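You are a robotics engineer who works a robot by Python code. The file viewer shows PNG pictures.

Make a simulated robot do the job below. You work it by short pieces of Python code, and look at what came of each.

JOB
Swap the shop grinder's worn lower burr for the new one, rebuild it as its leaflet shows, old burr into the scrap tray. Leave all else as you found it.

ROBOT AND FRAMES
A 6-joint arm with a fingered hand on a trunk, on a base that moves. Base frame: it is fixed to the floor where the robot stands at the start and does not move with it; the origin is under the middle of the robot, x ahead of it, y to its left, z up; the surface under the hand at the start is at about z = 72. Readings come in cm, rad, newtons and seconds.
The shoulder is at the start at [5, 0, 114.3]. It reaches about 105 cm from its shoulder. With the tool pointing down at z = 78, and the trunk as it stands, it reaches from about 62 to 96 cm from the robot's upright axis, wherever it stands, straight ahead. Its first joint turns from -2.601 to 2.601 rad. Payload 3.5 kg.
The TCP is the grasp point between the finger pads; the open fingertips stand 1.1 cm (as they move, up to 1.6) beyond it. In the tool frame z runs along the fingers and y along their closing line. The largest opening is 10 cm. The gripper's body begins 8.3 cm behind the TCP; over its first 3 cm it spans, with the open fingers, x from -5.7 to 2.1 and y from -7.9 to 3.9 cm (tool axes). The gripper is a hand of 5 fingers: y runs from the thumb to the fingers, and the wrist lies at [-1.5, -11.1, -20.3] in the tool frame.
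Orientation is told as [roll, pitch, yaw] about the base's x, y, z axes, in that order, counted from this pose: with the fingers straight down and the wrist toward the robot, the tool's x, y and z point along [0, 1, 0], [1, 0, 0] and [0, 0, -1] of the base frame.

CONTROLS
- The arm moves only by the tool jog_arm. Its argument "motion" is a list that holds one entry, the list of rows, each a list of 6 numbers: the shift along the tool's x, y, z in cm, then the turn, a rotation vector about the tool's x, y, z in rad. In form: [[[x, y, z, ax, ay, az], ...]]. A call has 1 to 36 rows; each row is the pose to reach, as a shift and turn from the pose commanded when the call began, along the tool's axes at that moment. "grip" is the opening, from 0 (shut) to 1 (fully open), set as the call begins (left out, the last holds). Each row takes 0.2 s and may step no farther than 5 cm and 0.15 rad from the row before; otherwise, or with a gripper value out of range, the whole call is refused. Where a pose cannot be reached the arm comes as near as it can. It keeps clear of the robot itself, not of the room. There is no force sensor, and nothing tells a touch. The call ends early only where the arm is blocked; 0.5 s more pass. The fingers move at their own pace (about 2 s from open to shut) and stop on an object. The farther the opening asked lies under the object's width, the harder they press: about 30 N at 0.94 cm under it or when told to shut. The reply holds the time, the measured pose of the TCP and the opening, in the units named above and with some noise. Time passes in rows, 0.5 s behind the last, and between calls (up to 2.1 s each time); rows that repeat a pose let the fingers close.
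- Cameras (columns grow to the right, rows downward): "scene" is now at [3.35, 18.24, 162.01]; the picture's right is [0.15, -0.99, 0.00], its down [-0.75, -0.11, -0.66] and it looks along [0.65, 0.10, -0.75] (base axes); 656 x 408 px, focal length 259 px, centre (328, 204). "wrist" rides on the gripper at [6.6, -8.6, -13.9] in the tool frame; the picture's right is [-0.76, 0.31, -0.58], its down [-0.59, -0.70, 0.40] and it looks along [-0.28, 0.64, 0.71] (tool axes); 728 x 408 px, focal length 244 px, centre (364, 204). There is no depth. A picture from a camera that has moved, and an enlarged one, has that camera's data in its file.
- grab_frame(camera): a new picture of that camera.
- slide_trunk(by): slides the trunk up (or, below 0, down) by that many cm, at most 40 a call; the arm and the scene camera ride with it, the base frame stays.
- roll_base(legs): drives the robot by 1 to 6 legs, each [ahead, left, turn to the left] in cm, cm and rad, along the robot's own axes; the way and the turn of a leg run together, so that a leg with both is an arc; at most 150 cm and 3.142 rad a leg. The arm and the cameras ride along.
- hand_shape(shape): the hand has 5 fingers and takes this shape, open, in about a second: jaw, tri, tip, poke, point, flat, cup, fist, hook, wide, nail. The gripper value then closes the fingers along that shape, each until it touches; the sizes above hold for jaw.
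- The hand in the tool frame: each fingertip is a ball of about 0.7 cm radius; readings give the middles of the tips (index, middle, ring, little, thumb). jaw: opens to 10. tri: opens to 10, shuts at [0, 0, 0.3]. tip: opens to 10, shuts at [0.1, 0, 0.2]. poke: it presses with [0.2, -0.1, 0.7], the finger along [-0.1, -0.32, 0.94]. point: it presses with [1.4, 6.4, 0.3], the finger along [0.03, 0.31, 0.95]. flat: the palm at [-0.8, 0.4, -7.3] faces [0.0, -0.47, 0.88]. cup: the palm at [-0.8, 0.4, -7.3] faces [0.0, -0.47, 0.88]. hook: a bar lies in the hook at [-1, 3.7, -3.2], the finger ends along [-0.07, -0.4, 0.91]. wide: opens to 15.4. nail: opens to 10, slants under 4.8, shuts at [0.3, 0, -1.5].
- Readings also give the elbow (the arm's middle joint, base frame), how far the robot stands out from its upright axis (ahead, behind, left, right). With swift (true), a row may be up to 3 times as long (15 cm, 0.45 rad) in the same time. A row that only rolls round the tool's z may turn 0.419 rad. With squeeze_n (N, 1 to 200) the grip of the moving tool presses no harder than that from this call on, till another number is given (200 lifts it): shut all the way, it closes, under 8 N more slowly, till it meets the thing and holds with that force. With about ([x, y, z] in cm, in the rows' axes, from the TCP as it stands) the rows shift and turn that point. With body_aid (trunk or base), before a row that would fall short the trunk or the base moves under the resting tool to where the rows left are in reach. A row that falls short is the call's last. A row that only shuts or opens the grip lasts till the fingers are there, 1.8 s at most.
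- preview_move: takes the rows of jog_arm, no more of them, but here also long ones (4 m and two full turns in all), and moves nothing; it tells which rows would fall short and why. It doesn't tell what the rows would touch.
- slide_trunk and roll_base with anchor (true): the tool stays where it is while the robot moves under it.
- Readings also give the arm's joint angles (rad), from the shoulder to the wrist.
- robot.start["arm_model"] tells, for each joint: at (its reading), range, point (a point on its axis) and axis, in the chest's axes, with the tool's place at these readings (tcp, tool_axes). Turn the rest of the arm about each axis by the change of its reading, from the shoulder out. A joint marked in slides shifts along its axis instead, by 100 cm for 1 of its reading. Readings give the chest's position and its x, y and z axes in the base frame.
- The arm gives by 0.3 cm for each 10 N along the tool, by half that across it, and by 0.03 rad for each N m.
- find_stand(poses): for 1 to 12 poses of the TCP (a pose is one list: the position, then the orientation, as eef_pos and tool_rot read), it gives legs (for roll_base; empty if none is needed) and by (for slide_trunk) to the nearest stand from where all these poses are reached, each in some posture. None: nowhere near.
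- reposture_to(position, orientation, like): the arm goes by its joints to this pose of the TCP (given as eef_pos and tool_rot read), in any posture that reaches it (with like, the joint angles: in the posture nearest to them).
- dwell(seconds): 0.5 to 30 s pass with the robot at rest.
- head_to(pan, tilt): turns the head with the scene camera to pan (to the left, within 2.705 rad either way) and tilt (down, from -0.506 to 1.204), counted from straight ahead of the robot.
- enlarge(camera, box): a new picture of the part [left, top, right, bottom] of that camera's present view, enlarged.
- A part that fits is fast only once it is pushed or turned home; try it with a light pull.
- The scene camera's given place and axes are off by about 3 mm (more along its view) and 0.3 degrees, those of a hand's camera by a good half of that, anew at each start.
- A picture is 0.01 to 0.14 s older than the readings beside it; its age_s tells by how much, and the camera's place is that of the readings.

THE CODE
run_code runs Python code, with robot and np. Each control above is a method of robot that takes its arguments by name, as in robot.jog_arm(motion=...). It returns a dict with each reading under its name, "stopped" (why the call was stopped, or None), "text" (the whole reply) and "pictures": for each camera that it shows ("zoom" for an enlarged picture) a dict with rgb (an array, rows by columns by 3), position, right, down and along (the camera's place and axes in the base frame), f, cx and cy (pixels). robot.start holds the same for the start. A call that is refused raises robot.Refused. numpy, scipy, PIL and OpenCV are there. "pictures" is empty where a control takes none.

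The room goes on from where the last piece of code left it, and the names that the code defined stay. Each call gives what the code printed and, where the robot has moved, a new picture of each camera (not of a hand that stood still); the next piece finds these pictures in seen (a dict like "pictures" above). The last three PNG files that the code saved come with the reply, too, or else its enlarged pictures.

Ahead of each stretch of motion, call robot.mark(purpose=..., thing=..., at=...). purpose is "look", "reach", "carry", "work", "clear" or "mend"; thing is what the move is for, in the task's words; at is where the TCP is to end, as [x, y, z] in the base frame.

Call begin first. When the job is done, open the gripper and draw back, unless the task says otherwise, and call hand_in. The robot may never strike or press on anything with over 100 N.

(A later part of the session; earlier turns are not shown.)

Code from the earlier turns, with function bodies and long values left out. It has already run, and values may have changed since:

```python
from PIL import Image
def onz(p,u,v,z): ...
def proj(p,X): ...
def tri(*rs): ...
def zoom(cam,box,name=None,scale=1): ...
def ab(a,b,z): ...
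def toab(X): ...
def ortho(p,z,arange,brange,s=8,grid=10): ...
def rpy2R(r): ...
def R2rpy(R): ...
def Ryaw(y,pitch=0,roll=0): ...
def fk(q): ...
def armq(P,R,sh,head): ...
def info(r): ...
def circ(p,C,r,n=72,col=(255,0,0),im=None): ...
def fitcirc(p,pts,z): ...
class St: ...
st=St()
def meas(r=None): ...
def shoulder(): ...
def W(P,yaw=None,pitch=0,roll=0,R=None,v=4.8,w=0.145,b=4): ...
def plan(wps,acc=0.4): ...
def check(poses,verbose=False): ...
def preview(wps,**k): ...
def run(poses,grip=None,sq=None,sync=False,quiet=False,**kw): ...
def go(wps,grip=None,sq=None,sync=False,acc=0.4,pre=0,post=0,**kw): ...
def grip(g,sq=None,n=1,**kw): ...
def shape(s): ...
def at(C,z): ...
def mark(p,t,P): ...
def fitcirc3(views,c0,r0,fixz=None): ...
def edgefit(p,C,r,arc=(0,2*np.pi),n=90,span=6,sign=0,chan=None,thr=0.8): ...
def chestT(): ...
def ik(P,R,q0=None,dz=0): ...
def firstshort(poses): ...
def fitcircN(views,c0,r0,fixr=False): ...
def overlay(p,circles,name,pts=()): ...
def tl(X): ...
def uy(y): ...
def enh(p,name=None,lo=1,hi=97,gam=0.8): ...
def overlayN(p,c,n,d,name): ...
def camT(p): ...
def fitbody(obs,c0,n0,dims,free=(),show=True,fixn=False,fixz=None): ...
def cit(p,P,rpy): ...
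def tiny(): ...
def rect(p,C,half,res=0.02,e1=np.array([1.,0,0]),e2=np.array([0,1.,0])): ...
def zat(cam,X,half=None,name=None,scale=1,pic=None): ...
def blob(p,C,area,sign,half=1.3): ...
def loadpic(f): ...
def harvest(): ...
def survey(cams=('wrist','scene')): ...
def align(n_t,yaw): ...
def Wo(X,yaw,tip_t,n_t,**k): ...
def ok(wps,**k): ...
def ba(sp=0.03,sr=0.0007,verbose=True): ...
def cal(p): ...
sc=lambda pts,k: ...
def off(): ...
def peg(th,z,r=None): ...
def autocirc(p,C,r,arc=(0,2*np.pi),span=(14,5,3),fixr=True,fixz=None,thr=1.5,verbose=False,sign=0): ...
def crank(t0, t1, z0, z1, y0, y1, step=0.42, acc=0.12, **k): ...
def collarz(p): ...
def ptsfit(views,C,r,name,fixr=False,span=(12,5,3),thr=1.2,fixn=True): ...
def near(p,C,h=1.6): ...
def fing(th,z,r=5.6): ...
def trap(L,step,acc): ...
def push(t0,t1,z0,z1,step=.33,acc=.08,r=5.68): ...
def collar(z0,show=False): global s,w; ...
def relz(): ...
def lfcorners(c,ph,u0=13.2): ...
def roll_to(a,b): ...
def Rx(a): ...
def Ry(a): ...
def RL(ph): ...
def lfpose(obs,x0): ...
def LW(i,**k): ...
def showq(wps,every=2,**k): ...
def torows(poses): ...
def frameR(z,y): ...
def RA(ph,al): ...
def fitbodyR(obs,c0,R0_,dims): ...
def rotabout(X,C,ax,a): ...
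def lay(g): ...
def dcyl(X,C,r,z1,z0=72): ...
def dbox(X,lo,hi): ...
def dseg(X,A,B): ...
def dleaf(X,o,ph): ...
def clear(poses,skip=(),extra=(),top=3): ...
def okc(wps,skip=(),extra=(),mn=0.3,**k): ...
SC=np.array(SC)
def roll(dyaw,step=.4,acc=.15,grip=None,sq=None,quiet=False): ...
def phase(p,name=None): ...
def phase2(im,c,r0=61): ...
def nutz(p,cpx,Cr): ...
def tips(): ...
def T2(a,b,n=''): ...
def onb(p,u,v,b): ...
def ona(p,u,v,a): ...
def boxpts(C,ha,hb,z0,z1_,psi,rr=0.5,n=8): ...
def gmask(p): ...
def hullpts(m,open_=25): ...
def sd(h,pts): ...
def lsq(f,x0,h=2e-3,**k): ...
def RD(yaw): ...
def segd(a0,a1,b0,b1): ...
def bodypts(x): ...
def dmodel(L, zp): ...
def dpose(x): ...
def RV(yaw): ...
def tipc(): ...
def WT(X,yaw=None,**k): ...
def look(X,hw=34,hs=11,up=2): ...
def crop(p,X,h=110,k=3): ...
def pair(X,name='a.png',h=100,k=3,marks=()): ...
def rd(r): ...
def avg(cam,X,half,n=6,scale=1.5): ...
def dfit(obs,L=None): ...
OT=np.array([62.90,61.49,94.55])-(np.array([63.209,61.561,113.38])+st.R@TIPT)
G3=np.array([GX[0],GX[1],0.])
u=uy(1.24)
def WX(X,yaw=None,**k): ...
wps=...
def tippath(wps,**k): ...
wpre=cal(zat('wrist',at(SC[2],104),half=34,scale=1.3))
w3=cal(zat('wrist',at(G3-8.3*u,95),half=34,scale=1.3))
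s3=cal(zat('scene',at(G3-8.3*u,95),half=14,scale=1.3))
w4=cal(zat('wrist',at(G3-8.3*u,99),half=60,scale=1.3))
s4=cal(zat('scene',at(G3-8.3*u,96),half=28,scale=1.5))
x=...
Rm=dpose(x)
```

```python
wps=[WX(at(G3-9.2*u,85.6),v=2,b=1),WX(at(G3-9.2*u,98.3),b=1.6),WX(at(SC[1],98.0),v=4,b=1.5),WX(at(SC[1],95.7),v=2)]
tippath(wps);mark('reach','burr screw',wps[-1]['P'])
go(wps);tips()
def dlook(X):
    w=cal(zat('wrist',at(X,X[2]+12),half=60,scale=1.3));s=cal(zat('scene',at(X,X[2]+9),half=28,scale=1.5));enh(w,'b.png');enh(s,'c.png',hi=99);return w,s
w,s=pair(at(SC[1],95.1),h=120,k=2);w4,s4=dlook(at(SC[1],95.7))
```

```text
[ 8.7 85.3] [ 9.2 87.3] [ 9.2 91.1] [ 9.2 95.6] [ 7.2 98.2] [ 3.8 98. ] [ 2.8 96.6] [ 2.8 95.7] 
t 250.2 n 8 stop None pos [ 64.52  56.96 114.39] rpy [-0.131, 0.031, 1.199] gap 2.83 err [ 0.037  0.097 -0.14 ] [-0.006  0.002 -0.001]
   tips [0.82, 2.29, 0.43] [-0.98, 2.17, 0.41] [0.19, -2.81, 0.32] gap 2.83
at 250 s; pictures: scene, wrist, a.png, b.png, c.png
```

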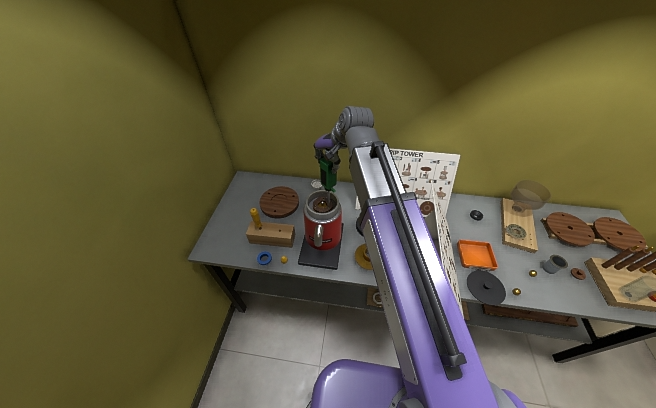

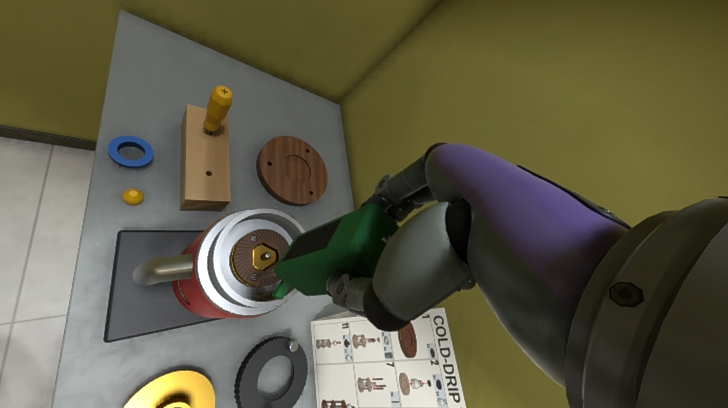

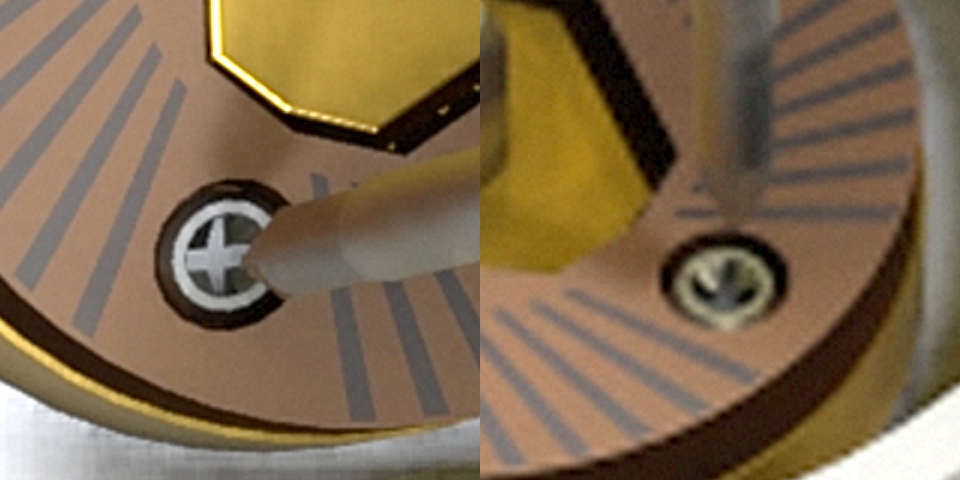

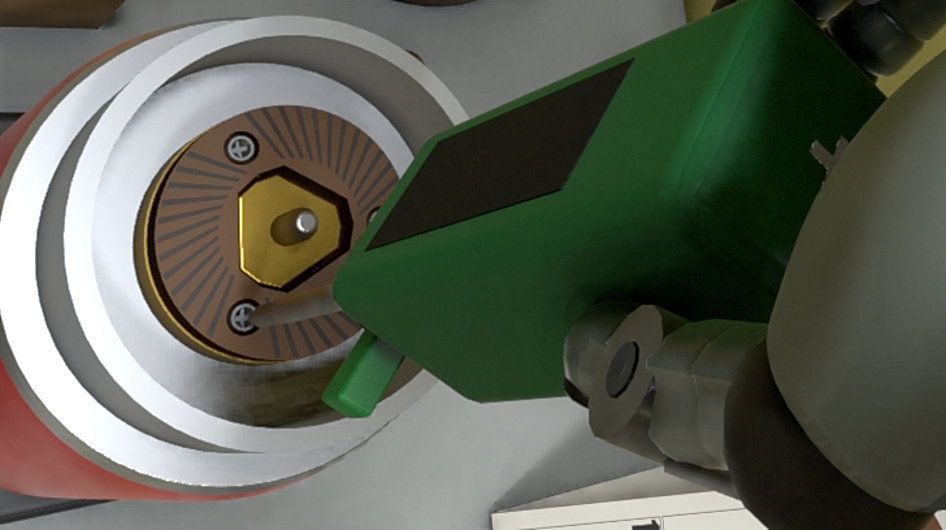

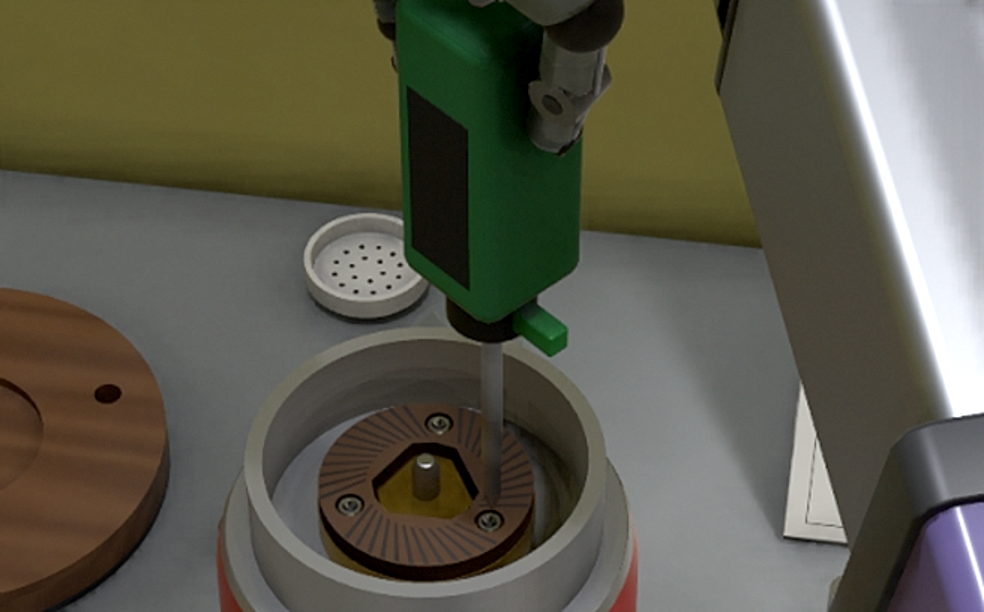

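```python
def rel(w,s,tw,ts,rw,rs):
    t_=T2((w,*tw),(s,*ts),'tip');r_=T2((w,*rw),(s,*rs),'ring');print('tip-ring',t_-r_)
    for p,a,b in ((w,tw,rw),(s,ts,rs)): print('   ',[np.round(onz(p,*a,r_[2]+dz)-onz(p,*b,r_[2]),2) for dz in (t_[2]-r_[2]+np.array([-.15,0,.15]))])
    return t_,r_
t_,r_=rel(w,s,(259,259),(736,218),(226,254),(724,276))
x=dfit([(w4,'bf',(366,250)),(w4,'bb',(438,142)),(w4,'tb',(634,58)),(w4,'tf',(562,190)),(w4,'plus',(835,162)),(w,'tip',(259,259)),(s4,'bf',(469,290)),(s4,'bb',(412,246)),(s4,'tb',(406,86)),(s4,'tf',(467,129)),(s,'tip',(736,218))])
print(tipc()+OT,st.P);tiny()
```

```text
tip [64.22 56.67 95.39] ab [77.02 37.47 95.39] [0.02 0.02]
ring [64.23 56.77 94.63] ab [77.06 37.57 94.63] [0.02 0.02]
tip-ring [-0.015 -0.105  0.759]
    [array([ 0.03, -0.08,  0.61]), array([-0.02, -0.1 ,  0.76]), array([-0.06, -0.12,  0.91])]
    [array([ 0.1 , -0.05,  0.61]), array([-0.01, -0.11,  0.76]), array([-0.13, -0.16,  0.91])]
[ 64.31   56.847 117.453  -0.008   0.004   1.165] res 0.05 top in tool [-0.246 -0.276 -3.05 ] down in tool [0.131 0.022 0.991] e1 in tool [-0.037  0.999 -0.017] tip [64.22  56.668 95.373]
[64.174 56.792 95.7  ] [ 64.483  56.863 114.53 ]
at 250 s; pictures: t.png
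```

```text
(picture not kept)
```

```python
P0=st.P+[.015,.105,0];Z0=st.P[2]-0.76;S1P=at(P0,Z0)
mark('work','burr screw',at(P0,Z0))
r=run([(at(P0,Z0+.3),st.R),(at(P0,Z0-.15),st.R),(at(P0,Z0-.45),st.R),(at(P0,Z0-.65),st.R)],quiet=True);rd(r)
zs=[r['eef_pos'][2]];snaps=[]
for i in range(6):
    dz=zs[-1]-zs[-2] if len(zs)>1 else 0
    zc=zs[-1]-0.36+max(0,dz)*0.6
    r=run([(at(P0,zc),st.R)],quiet=True);rd(r);zs.append(r['eef_pos'][2]);print('   cmd',round(zc,2),'rise',round(zs[-1]-Z0,2))
    if abs(r['fingertips'][4][0])>1.1: break
    if len(zs)>2 and zs[-1]-zs[-3]<0.08: break
w,s=pair(at(SC[1],95.1),h=120,k=2)
```

```text
251.2 [64.47, 57.06, 113.52] [-0.131, 0.029, 1.199] 2.83 [0.79, 2.15, 0.38] [-0.98, 2.17, 0.41] [0.01, -2.78, 0.34]
251.6 [64.49, 57.11, 113.27] [-0.131, 0.029, 1.199] 2.83 [0.79, 2.15, 0.38] [-0.98, 2.17, 0.41] [0.01, -2.78, 0.34]
   cmd 113.16 rise -0.5
252.4 [64.5, 57.1, 113.14] [-0.132, 0.024, 1.199] 2.83 [0.79, 2.15, 0.38] [-0.91, 2.31, 0.43] [0.01, -2.78, 0.34]
   cmd 112.91 rise -0.63
at 253 s; pictures: scene, wrist, a.png
```

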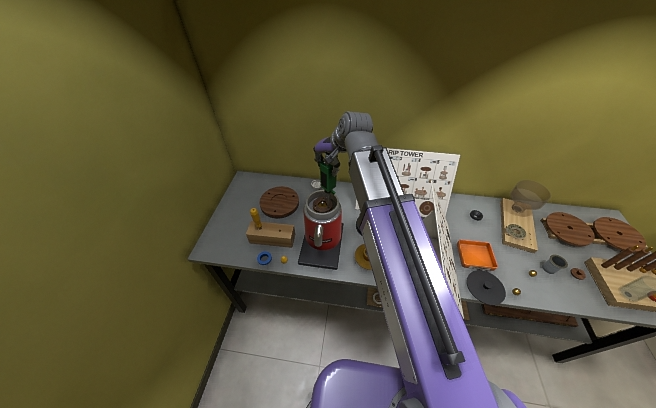

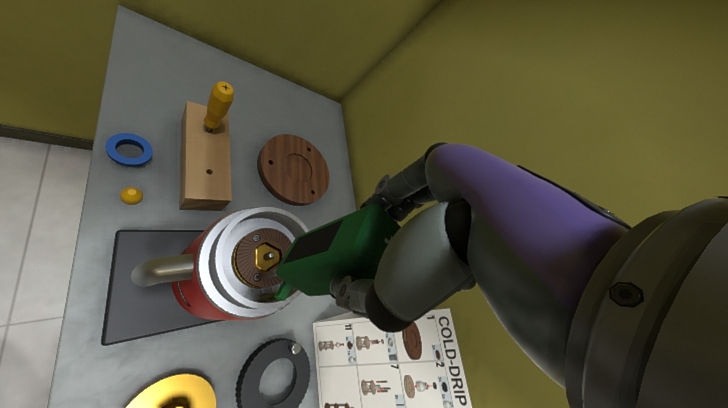

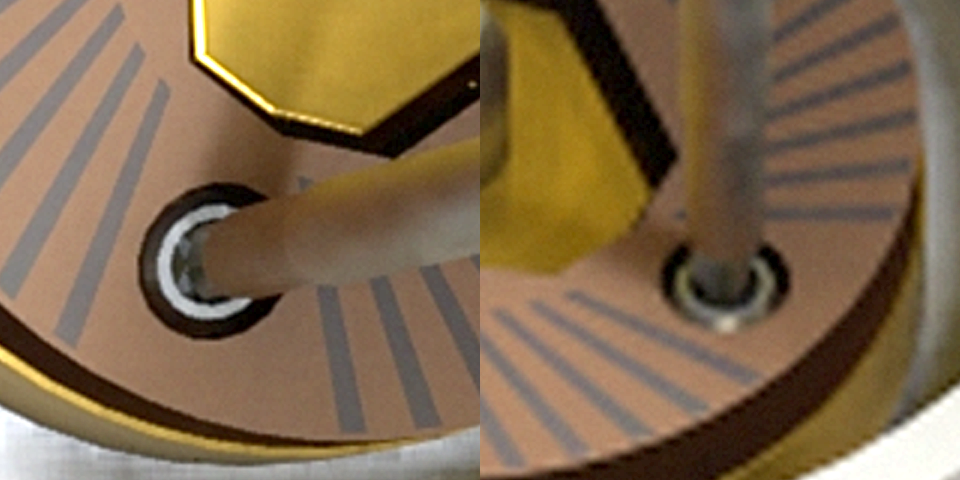

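```python
def close(X,name='a.png',h=60,k=5):
    wA=avg('wrist',X,34,n=3);sA=avg('scene',X,11,n=3);a=crop(wA,X,h,k);b=crop(sA,X,h,k)
    Image.fromarray(np.hstack([enh(a,hi=99.5)['rgb'],enh(b,hi=99.5)['rgb']])).save(name);b=dict(b);b['cx']+=2*h*k;return a,b
w,s=close(at(SC[1],94.7))
print(robot.grab_frame(camera='wrist')['text'][:400])
```

```text
taken
at 257 s; pictures: a.png
```

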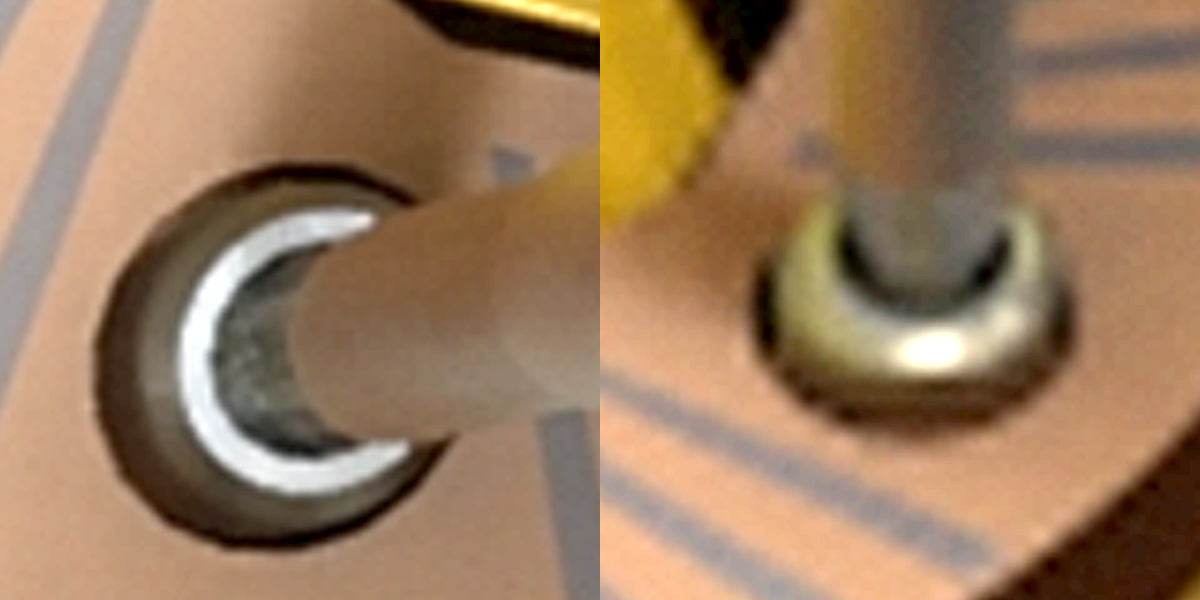

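```python
r=run([(at(P0,113.15),st.R)],quiet=True);rd(r);zs=[r['eef_pos'][2]];ts=[r['t']]
for i in range(8):
    zc=zs[-1]-0.27+0.05
    r=run([(at(P0,zc),st.R)]*3,quiet=True);rd(r);zs.append(r['eef_pos'][2]);print('   cmd',round(zc,2),'rise',round(zs[-1]-Z0,2))
    if abs(r['fingertips'][4][0])>1.1: break
    if len(zs)>2 and zs[-1]-zs[-3]<0.06: break
w,s=pair(at(SC[1],95.1),h=120,k=2)
```

```text
260.1 [64.48, 57.03, 113.59] [-0.131, 0.028, 1.199] 2.97 [0.85, 2.2, 0.44] [-0.95, 2.26, 0.33] [0.19, -2.79, 0.31]
261.0 [64.46, 57.04, 113.6] [-0.13, 0.028, 1.199] 2.95 [0.85, 2.2, 0.44] [-0.95, 2.26, 0.33] [0.08, -2.81, 0.28]
   cmd 113.37 rise -0.17
261.8 [64.46, 57.04, 113.59] [-0.13, 0.028, 1.199] 2.95 [0.85, 2.2, 0.44] [-0.95, 2.26, 0.33] [0.08, -2.81, 0.28]
   cmd 113.38 rise -0.18
at 263 s; pictures: scene, wrist, a.png
```

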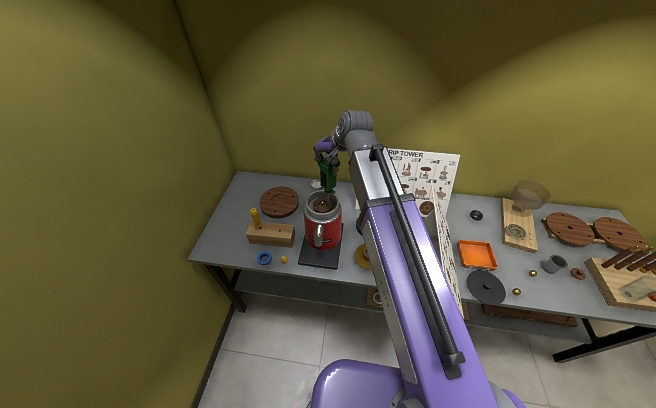

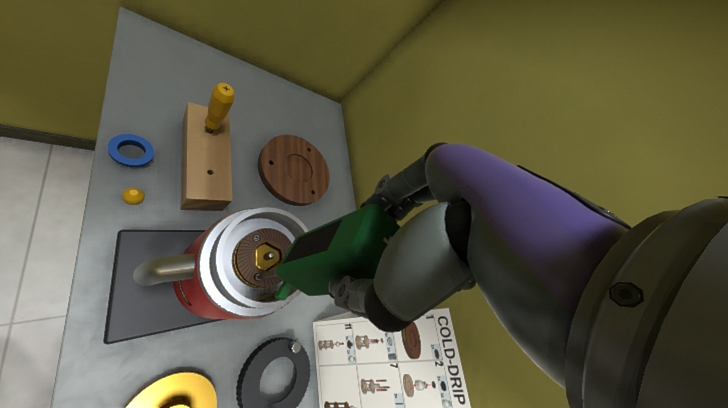

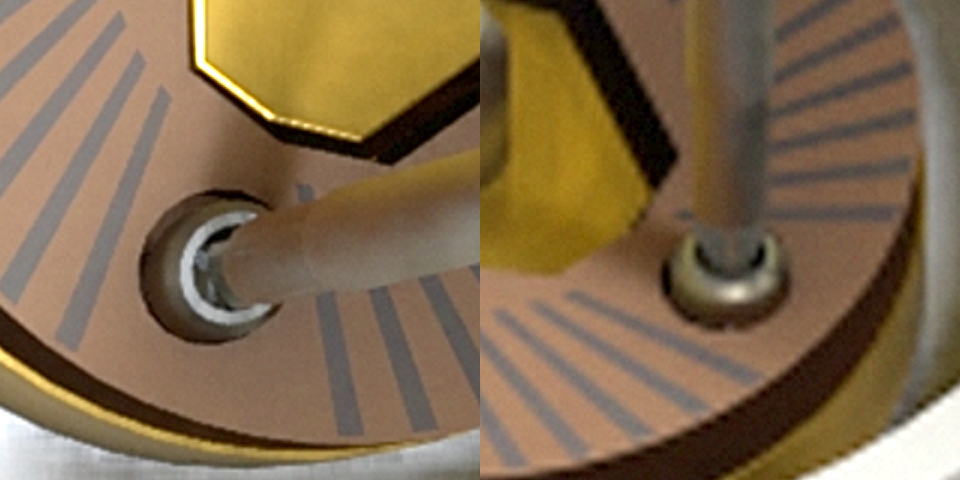

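```python
T=at(P0,117.3);mark('carry','burr screw',T)
go([W(at(P0,115),v=0.8,b=0.5),W(T,v=1.5)]);tips()
w,s=pair(at(SC[1],96.5),h=150,k=2)
```

```text
t 264.7 n 5 stop None pos [ 64.37  57.09 117.02] rpy [-0.131, 0.03, 1.199] gap 2.95 err [-0.128  0.122 -0.28 ] [-0.005  0.002 -0.001]
   tips [0.85, 2.2, 0.44] [-0.87, 2.28, 0.29] [-0.12, -2.83, 0.34] gap 2.95
at 265 s; pictures: scene, wrist, a.png
```

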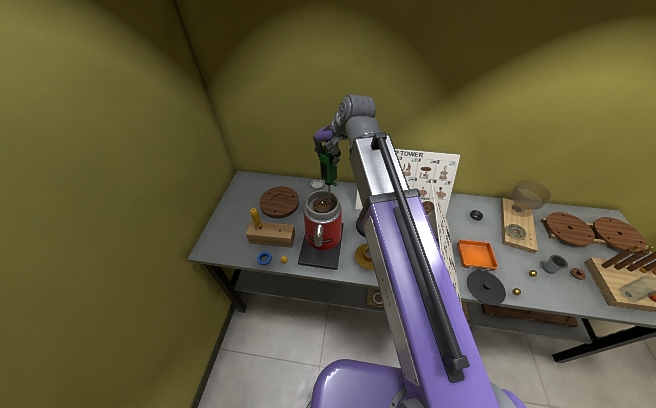

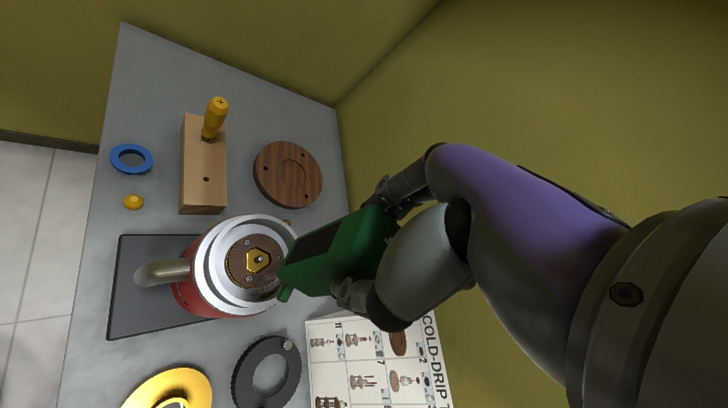

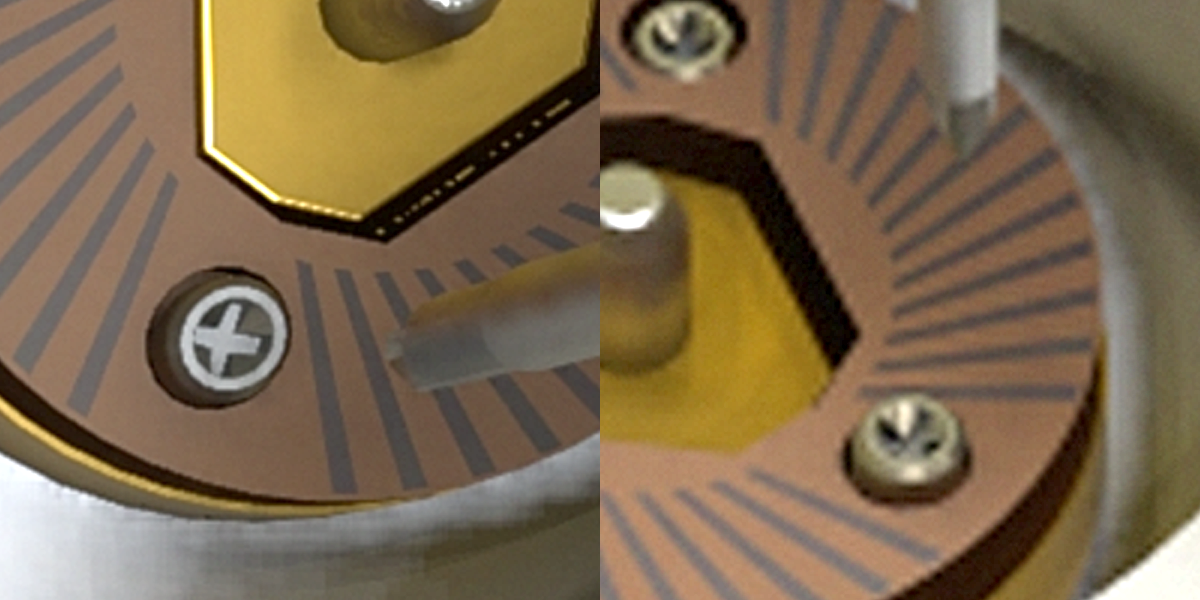

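```python
t_,h_=rel(w,s,(405,358),(965,148),(234,337),(912,428))
r_=T2((w,220,338),(s,907,457),'ring');print(h_-r_)
w4,s4=dlook(at(SC[1],98))
```

```text
tip [64.38 56.33 98.26] ab [77.08 37.1  98.26] [0.04 0.04]
ring [64.22 56.7  95.  ] ab [77.02 37.5  95.  ] [0.02 0.02]
tip-ring [ 0.161 -0.37   3.267]
    [array([ 0.22, -0.36,  3.12]), array([ 0.17, -0.38,  3.27]), array([ 0.12, -0.4 ,  3.42])]
    [array([ 0.28, -0.31,  3.12]), array([ 0.15, -0.36,  3.27]), array([ 0.03, -0.41,  3.42])]
ring [64.23 56.73 94.62] ab [77.05 37.53 94.62] [0.03 0.03]
[-0.011 -0.035  0.376]
at 265 s; pictures: b.png, c.png
```

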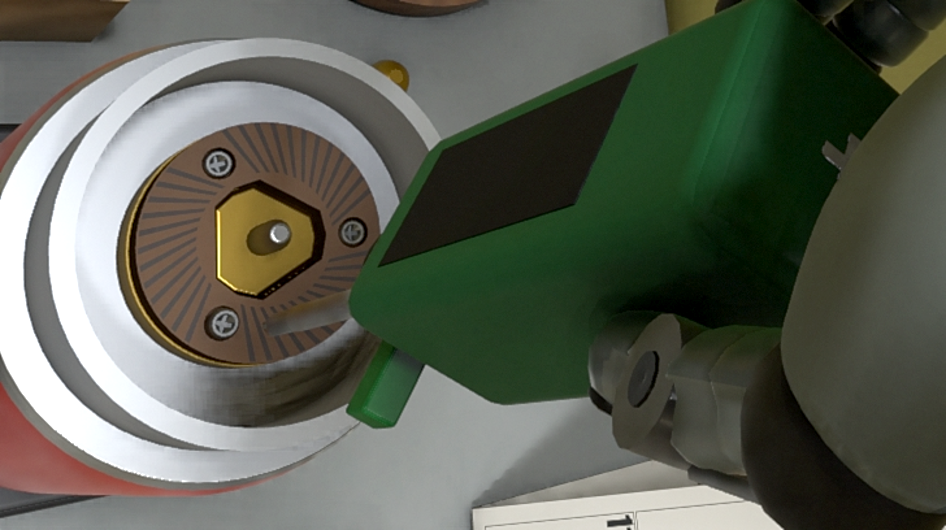

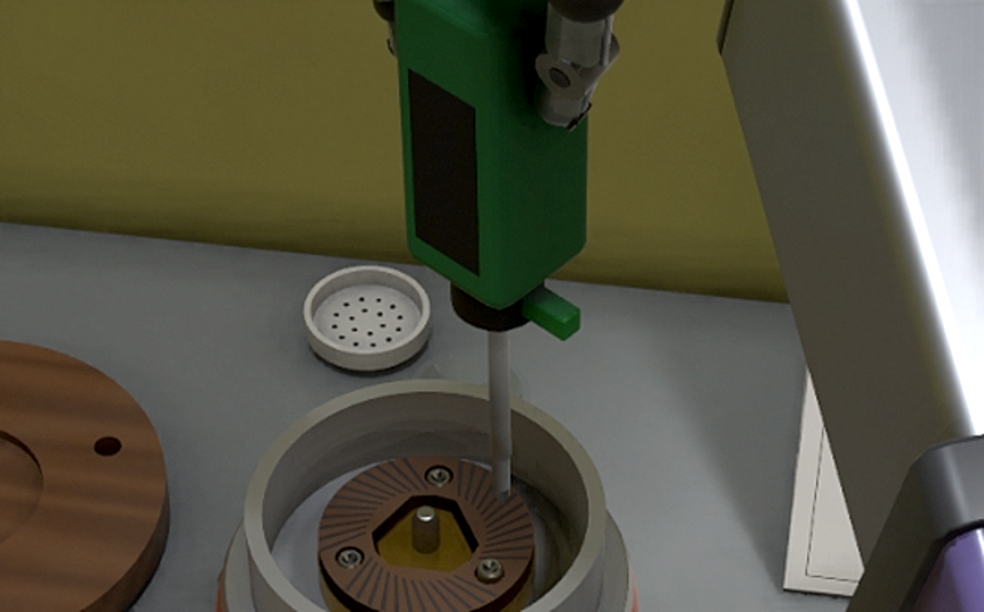

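```python
P0=st.P+[-.16,.37,0];Zh=st.P[2]-3.267-0.1;print(P0,Zh)
mark('work','burr screw',at(P0,Zh))
r=run([(at(P0,z),st.R) for z in (Zh+2.2,Zh+1.0,Zh+.3,Zh-.2,Zh-.6,Zh-.9,Zh-.9)],quiet=True);rd(r)
zs=[r['eef_pos'][2]];snaps=[]
def snap(X):
    p=cal(zat('scene',X,half=11,scale=1.5,pic=PS));return enh(crop(p,X,50,2),hi=99.5)['rgb']
def snapw(X):
    p=cal(zat('wrist',X,half=34,scale=1.5,pic=PW));return enh(crop(p,X,50,2),hi=99.5)['rgb']
PS=r['pictures']['scene'];PW=r['pictures']['wrist']
for i in range(4):
    snaps.append(np.vstack([snapw(at(SC[1],95)),snap(at(SC[1],95))]))
    zc=min(Zh-.9,zs[-1]-0.3) if i==0 else zs[-1]-0.33
    r=run([(at(P0,zc),st.R)]*2,quiet=True);rd(r);zs.append(r['eef_pos'][2]);print('   cmd',round(zc,2),'rise',round(zs[-1]-Zh,2))
    if abs(r['fingertips'][4][0])>1.1: break
snaps.append(np.vstack([snapw(at(SC[1],95)),snap(at(SC[1],95))]))
Image.fromarray(np.hstack(snaps)).save('a.png')
```

```text
[ 64.338  57.338 117.3  ] 113.933
266.2 [64.03, 57.6, 113.58] [-0.136, 0.028, 1.2] 2.95 [0.85, 2.2, 0.44] [-0.87, 2.28, 0.29] [-0.12, -2.83, 0.34]
Traceback (most recent call last):
  File "code144", line 9, in <module>
    PS=r['pictures']['scene'];PW=r['pictures']['wrist']
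       ~~~~~~~~~~~~~^^^^^^^^^
KeyError: 'scene'
at 266 s; pictures: scene, wrist
```

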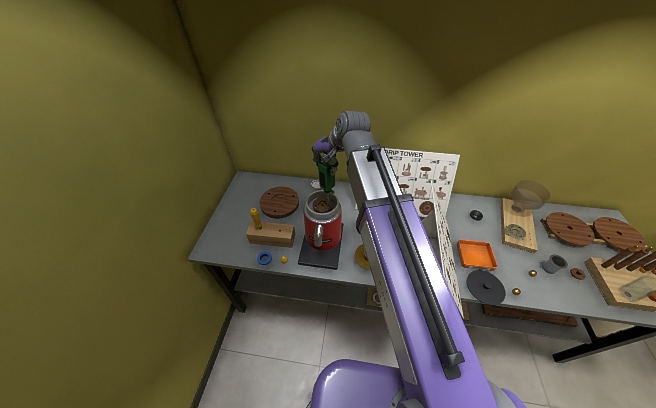

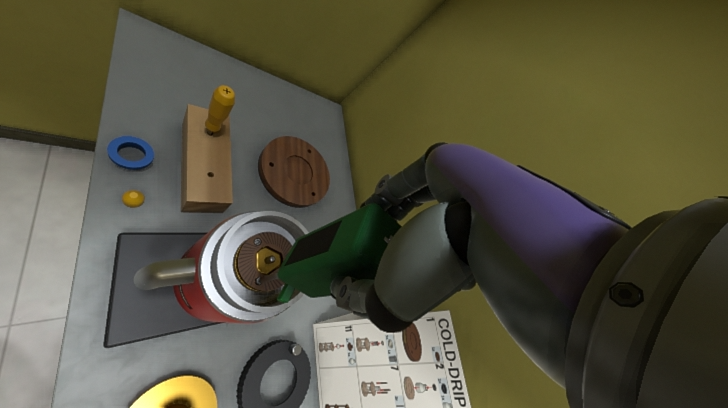

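```python
PS=seen['scene'];PW=seen['wrist']
for i in range(3):
    snaps.append(np.vstack([snapw(at(SC[1],95)),snap(at(SC[1],95))]))
    r=run([(at(P0,Zh-.8),st.R)]*2,quiet=True);rd(r);zs.append(r['eef_pos'][2])
    if abs(r['fingertips'][4][0])>1.1: break
snaps.append(np.vstack([snapw(at(SC[1],95)),snap(at(SC[1],95))]))
Image.fromarray(np.hstack(snaps)).resize((1400,700),Image.BICUBIC).save('a.png')
```

```text
269.4 [64.27, 57.46, 113.48] [-0.133, 0.028, 1.199] 3.01 [0.76, 2.22, 0.44] [-0.93, 2.21, 0.28] [0.02, -2.86, 0.37]
270.3 [64.27, 57.47, 113.48] [-0.133, 0.027, 1.201] 2.98 [0.76, 2.22, 0.44] [-0.8, 2.27, 0.34] [-0.1, -2.89, 0.28]
271.2 [64.28, 57.47, 113.48] [-0.133, 0.027, 1.201] 2.98 [0.76, 2.22, 0.44] [-0.8, 2.27, 0.34] [-0.1, -2.89, 0.28]
at 272 s; pictures: scene, wrist, a.png
```

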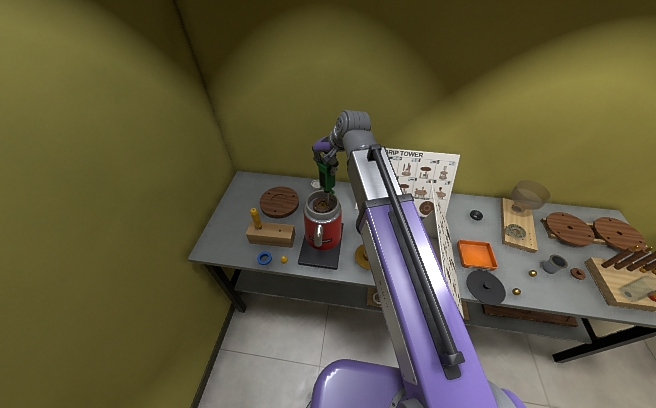

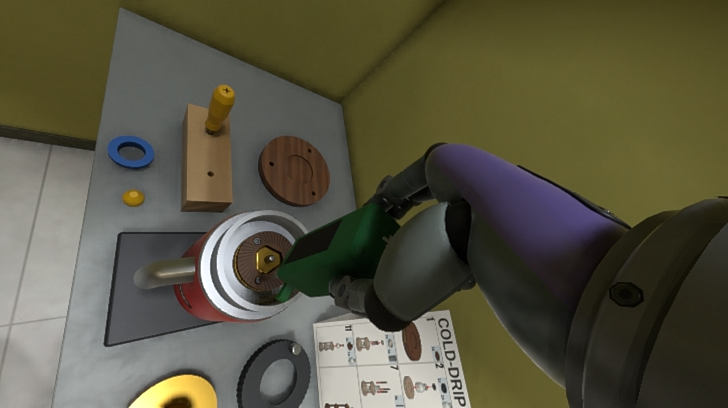

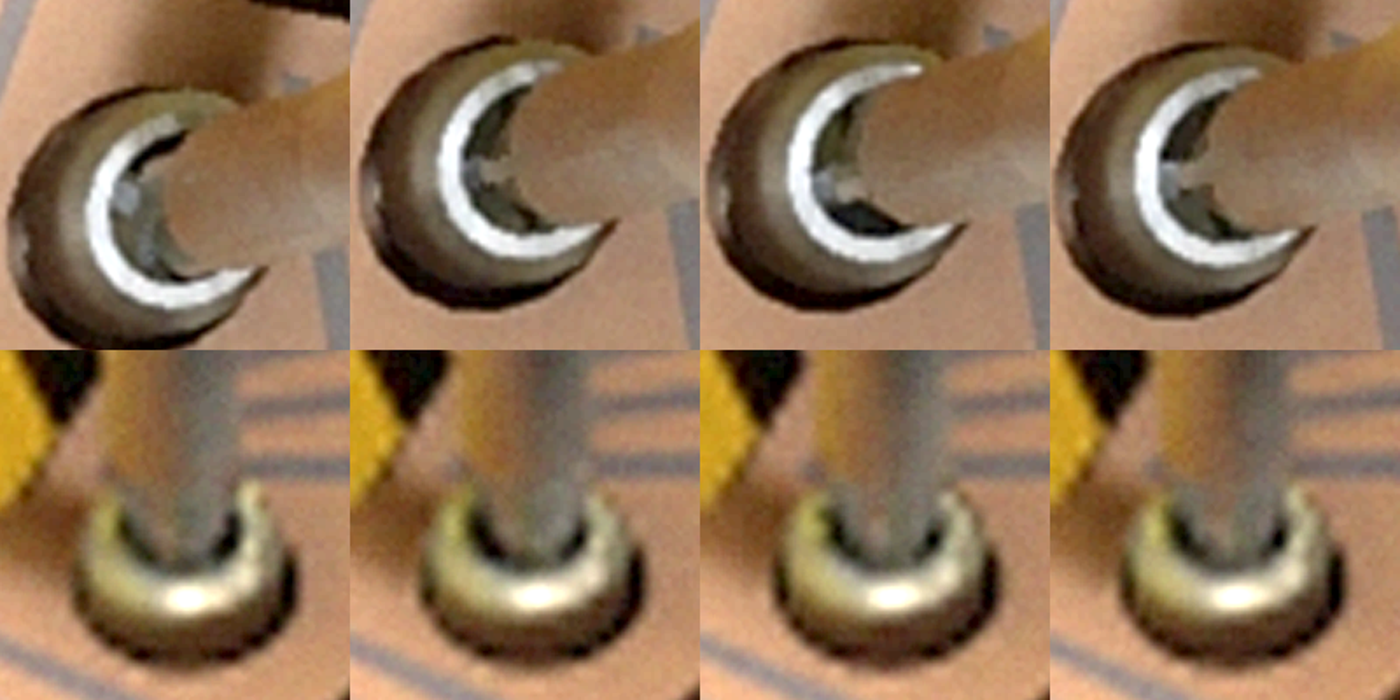

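```python
T=at(P0,115.6);mark('carry','burr screw',T)
run([(at(P0,z),st.R) for z in (113.45,113.75,114.0,114.25,114.5,114.8,115.2,115.6)]);tips()
w,s=pair(at(SC[1],95.7),h=100,k=3)
```

```text
t 273.6 n 8 stop None pos [ 64.36  57.31 115.54] rpy [-0.133, 0.029, 1.199] gap 2.89 err [ 0.022 -0.028 -0.06 ] [-0.005 -0.001 -0.001]
   tips [0.97, 2.2, 0.32] [-0.82, 2.28, 0.37] [0.03, -2.86, 0.31] gap 2.89
at 274 s; pictures: scene, wrist, a.png
```

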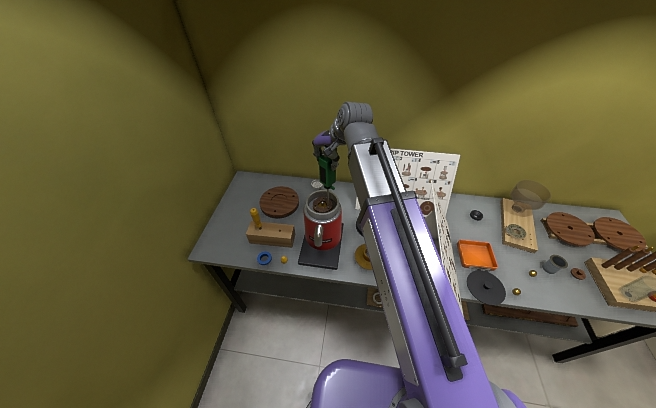

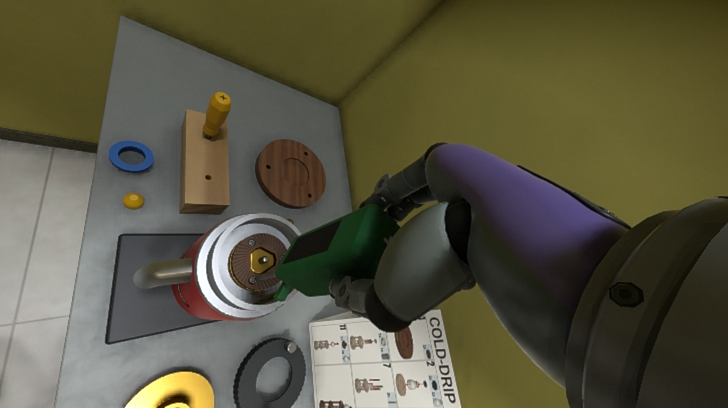

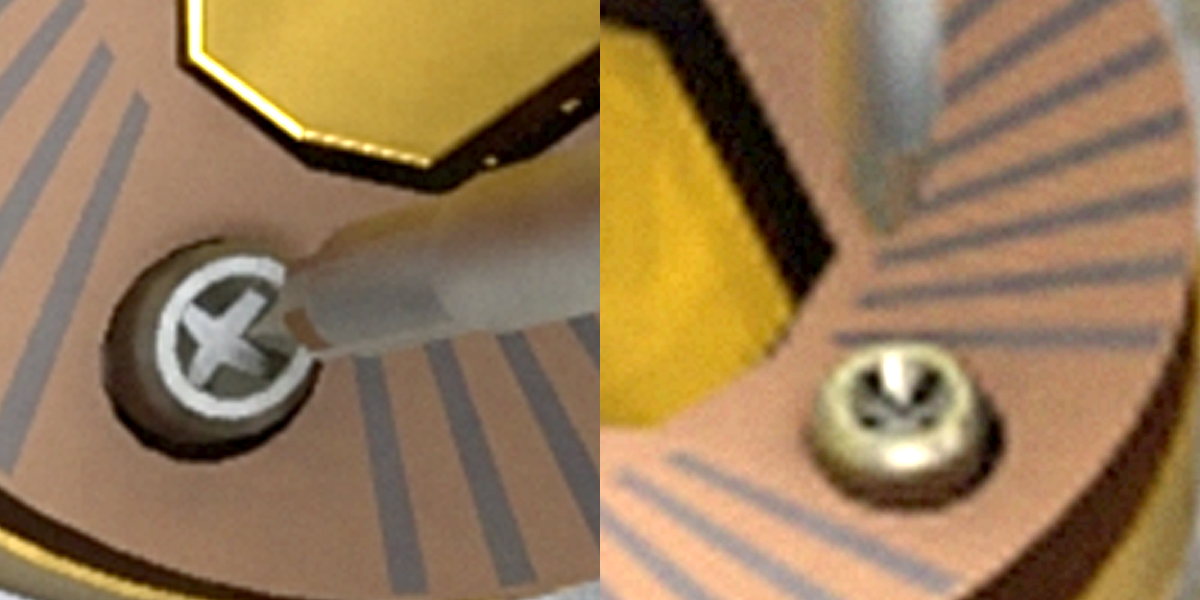

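```python
t_,h_=rel(w,s,(303,305),(885,228),(236,338),(895,388))
# tip in the grinder's frame: screw 1 head is about 0.45 over the burr
tnow=np.array([SC[1][0],SC[1][1],94.55+.45])+(t_-h_);print(tnow)
def movetip(tnow,X): return st.P+(np.array(X)-tnow)
T=movetip(tnow,at(SC[0],95.25))
wps=[W(st.P+[0.4,0.2,0.7],b=.5),W(T+[-.3,-.3,1.5],b=.8),W(T,v=1.5)]
for P,R in plan(wps): print(np.round(P-st.P+tnow,2),end=' ')
mark('reach','burr screw',T);go(wps,post=1);tips()
w,s=pair(at(SC[0],94.9),h=100,k=3)
```

```text
tip [63.85 56.69 96.68] ab [76.67 37.59 96.68] [0.05 0.05]
ring [64.06 56.7  95.19] ab [76.87 37.55 95.19] [0.06 0.06]
tip-ring [-0.207 -0.018  1.483]
    [array([-0.17,  0.01,  1.33]), array([-0.21, -0.01,  1.48]), array([-0.26, -0.03,  1.63])]
    [array([-0.08,  0.02,  1.33]), array([-0.2 , -0.03,  1.48]), array([-0.32, -0.08,  1.63])]
[63.966 56.773 96.483]
[64.49 57.11 97.12] [66.32 58.99 96.89] [67.42 60.12 96.1 ] [67.59 60.29 95.25] t 275.0 n 5 stop None pos [ 67.91  60.95 114.23] rpy [-0.133, 0.029, 1.199] gap 2.87 err [-0.051  0.098 -0.137] [-0.005 -0.001 -0.001]
   tips [0.97, 2.2, 0.32] [-0.82, 2.28, 0.37] [-0.1, -2.84, 0.31] gap 2.87
at 275 s; pictures: scene, wrist, a.png
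```

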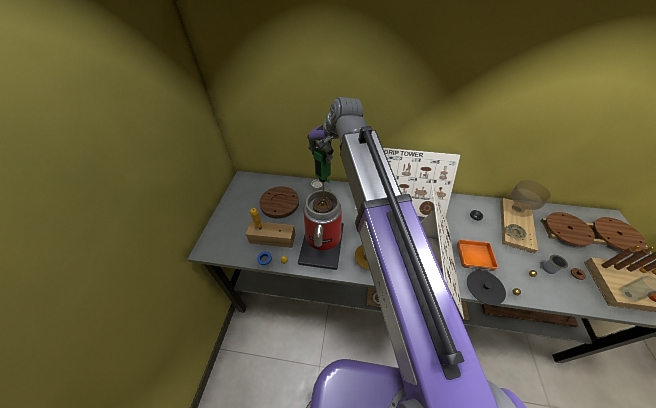

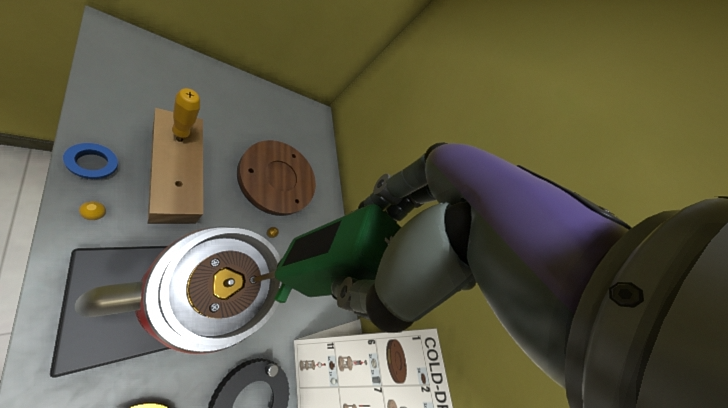

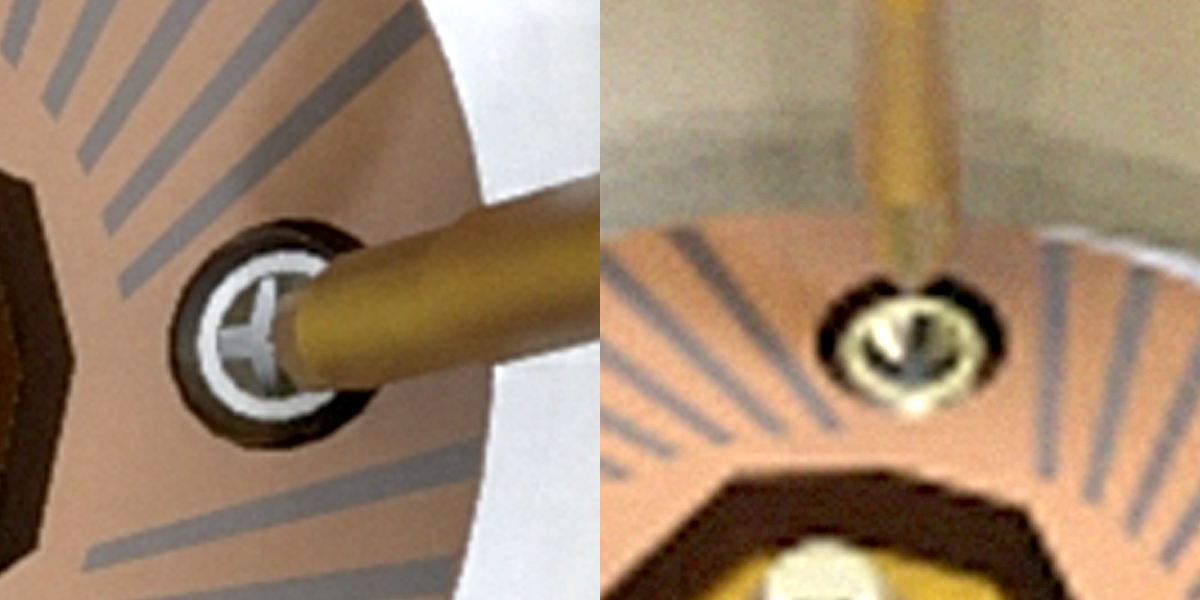

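```python
t_,r_=rel(w,s,(300,337),(912,279),(280,333),(911,341))
def unscrew(d,X):
    P0=st.P-[d[0],d[1],0];Z0=st.P[2]-d[2];print(P0,Z0)
    mark('work','burr screw',at(P0,Z0))
    zz=[Z0+.3,Z0-.15,Z0-.5,Z0-.8]+[Z0-.88]*4+[Z0-.88+0.016*i for i in range(1,29)]
    r=run([(at(P0,z),st.R) for z in zz],quiet=True);rd(r);print('rise',r['eef_pos'][2]-Z0,'over cmd',r['eef_pos'][2]-zz[-1])
    return P0,Z0
d=t_-r_
assert np.linalg.norm(d[:2])<0.3 and 0.3<d[2]<1.1
P0,Z0=unscrew(d,SC[0])
PS=PW=None
def film(X,n,zc):
    global PS,PW
    PS=robot.grab_frame(camera='scene')['pictures']['scene'];PW=robot.grab_frame(camera='wrist')['pictures']['wrist'];snaps=[np.vstack([snapw(X),snap(X)])]
    for i in range(n):
        r=run([(at(P0,zc),st.R)]*3,quiet=True);rd(r);snaps.append(np.vstack([snapw(X),snap(X)]))
    im=np.hstack(snaps);Image.fromarray(im).resize((int(im.shape[1]*1.75),700),Image.BICUBIC).save('a.png')
film(at(SC[0],95),0,st.P[2])
```

```text
tip [67.5  60.13 95.24] ab [81.1  39.93 95.24] [0.05 0.05]
ring [67.61 60.2  94.6 ] ab [81.23 39.97 94.6 ] [0.04 0.04]
tip-ring [-0.116 -0.077  0.641]
    [array([-0.06, -0.07,  0.49]), array([-0.11, -0.08,  0.64]), array([-0.16, -0.1 ,  0.79])]
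    [array([ 0.  , -0.01,  0.49]), array([-0.12, -0.07,  0.64]), array([-0.24, -0.13,  0.79])]
[ 68.077  60.929 114.367] 113.72578781653732
282.3 [67.93, 61.06, 113.32] [-0.135, 0.029, 1.199] 2.92 [0.72, 2.2, 0.43] [-0.85, 2.31, 0.36] [-0.1, -2.84, 0.31]
rise -0.40578781653732676 over cmd 0.026212183462675398
at 283 s; pictures: scene, wrist, a.png
```

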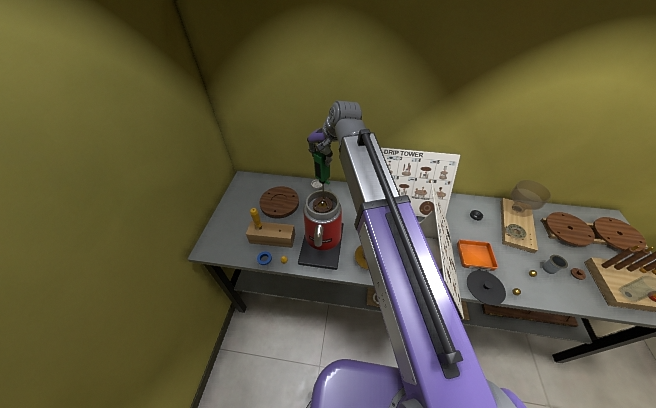

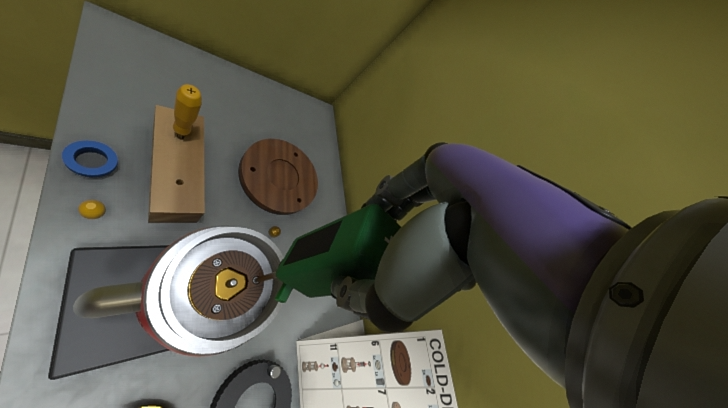

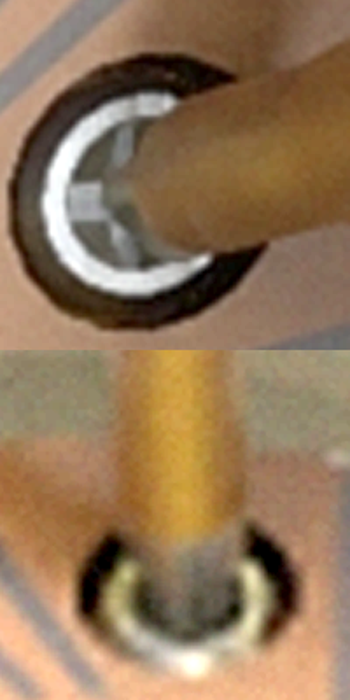

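```python
def follow(P0,Z0,first=None,n=8,keep=0.33):
    zc=Z0-0.98
    r=run((first or [])+[(at(P0,zc),st.R)]*8,quiet=True);rd(r);zs=[r['eef_pos'][2]];print('   cmd',round(zc-Z0,2),'rise',round(zs[-1]-Z0,2))
    for i in range(n):
        zc=max(zc,zs[-1]-keep+.03) if zs[-1]-zc>keep-.1 else zs[-1]-keep
        r=run([(at(P0,zc),st.R)]*5,quiet=True);rd(r);zs.append(r['eef_pos'][2]);print('   cmd',round(zc-Z0,2),'rise',round(zs[-1]-Z0,2))
        if abs(r['fingertips'][4][0])>1.1: break
        if len(zs)>2 and zs[-1]-zs[-3]<0.04: break
follow(P0,Z0,[(at(P0,Z0-.75),st.R)])
film(at(SC[0],95),0,st.P[2])
```

```text
284.6 [67.8, 61.01, 113.12] [-0.134, 0.032, 1.198] 2.94 [0.62, 2.32, 0.41] [-0.94, 2.25, 0.28] [0.17, -2.84, 0.25]
   cmd -0.98 rise -0.61
286.0 [67.9, 61.03, 113.31] [-0.135, 0.029, 1.2] 2.94 [0.79, 2.15, 0.38] [-0.94, 2.25, 0.28] [0.08, -2.74, 0.35]
   cmd -0.91 rise -0.42
287.2 [67.83, 61.08, 113.45] [-0.135, 0.027, 1.2] 2.94 [0.94, 2.17, 0.43] [-0.83, 2.29, 0.2] [-0.07, -2.84, 0.17]
   cmd -0.72 rise -0.28
288.4 [67.82, 61.01, 113.53] [-0.133, 0.031, 1.199] 2.97 [0.91, 2.24, 0.39] [-0.99, 2.11, 0.33] [0.02, -2.75, 0.24]
   cmd -0.58 rise -0.2
289.6 [67.82, 61.01, 113.53] [-0.133, 0.031, 1.199] 2.97 [0.91, 2.24, 0.39] [-0.99, 2.11, 0.33] [0.02, -2.75, 0.24]
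   cmd -0.5 rise -0.2
290.8 [67.82, 61.01, 113.53] [-0.133, 0.031, 1.199] 2.97 [0.91, 2.24, 0.39] [-0.99, 2.11, 0.33] [0.02, -2.75, 0.24]
   cmd -0.5 rise -0.2
at 292 s; pictures: scene, wrist, a.png
```

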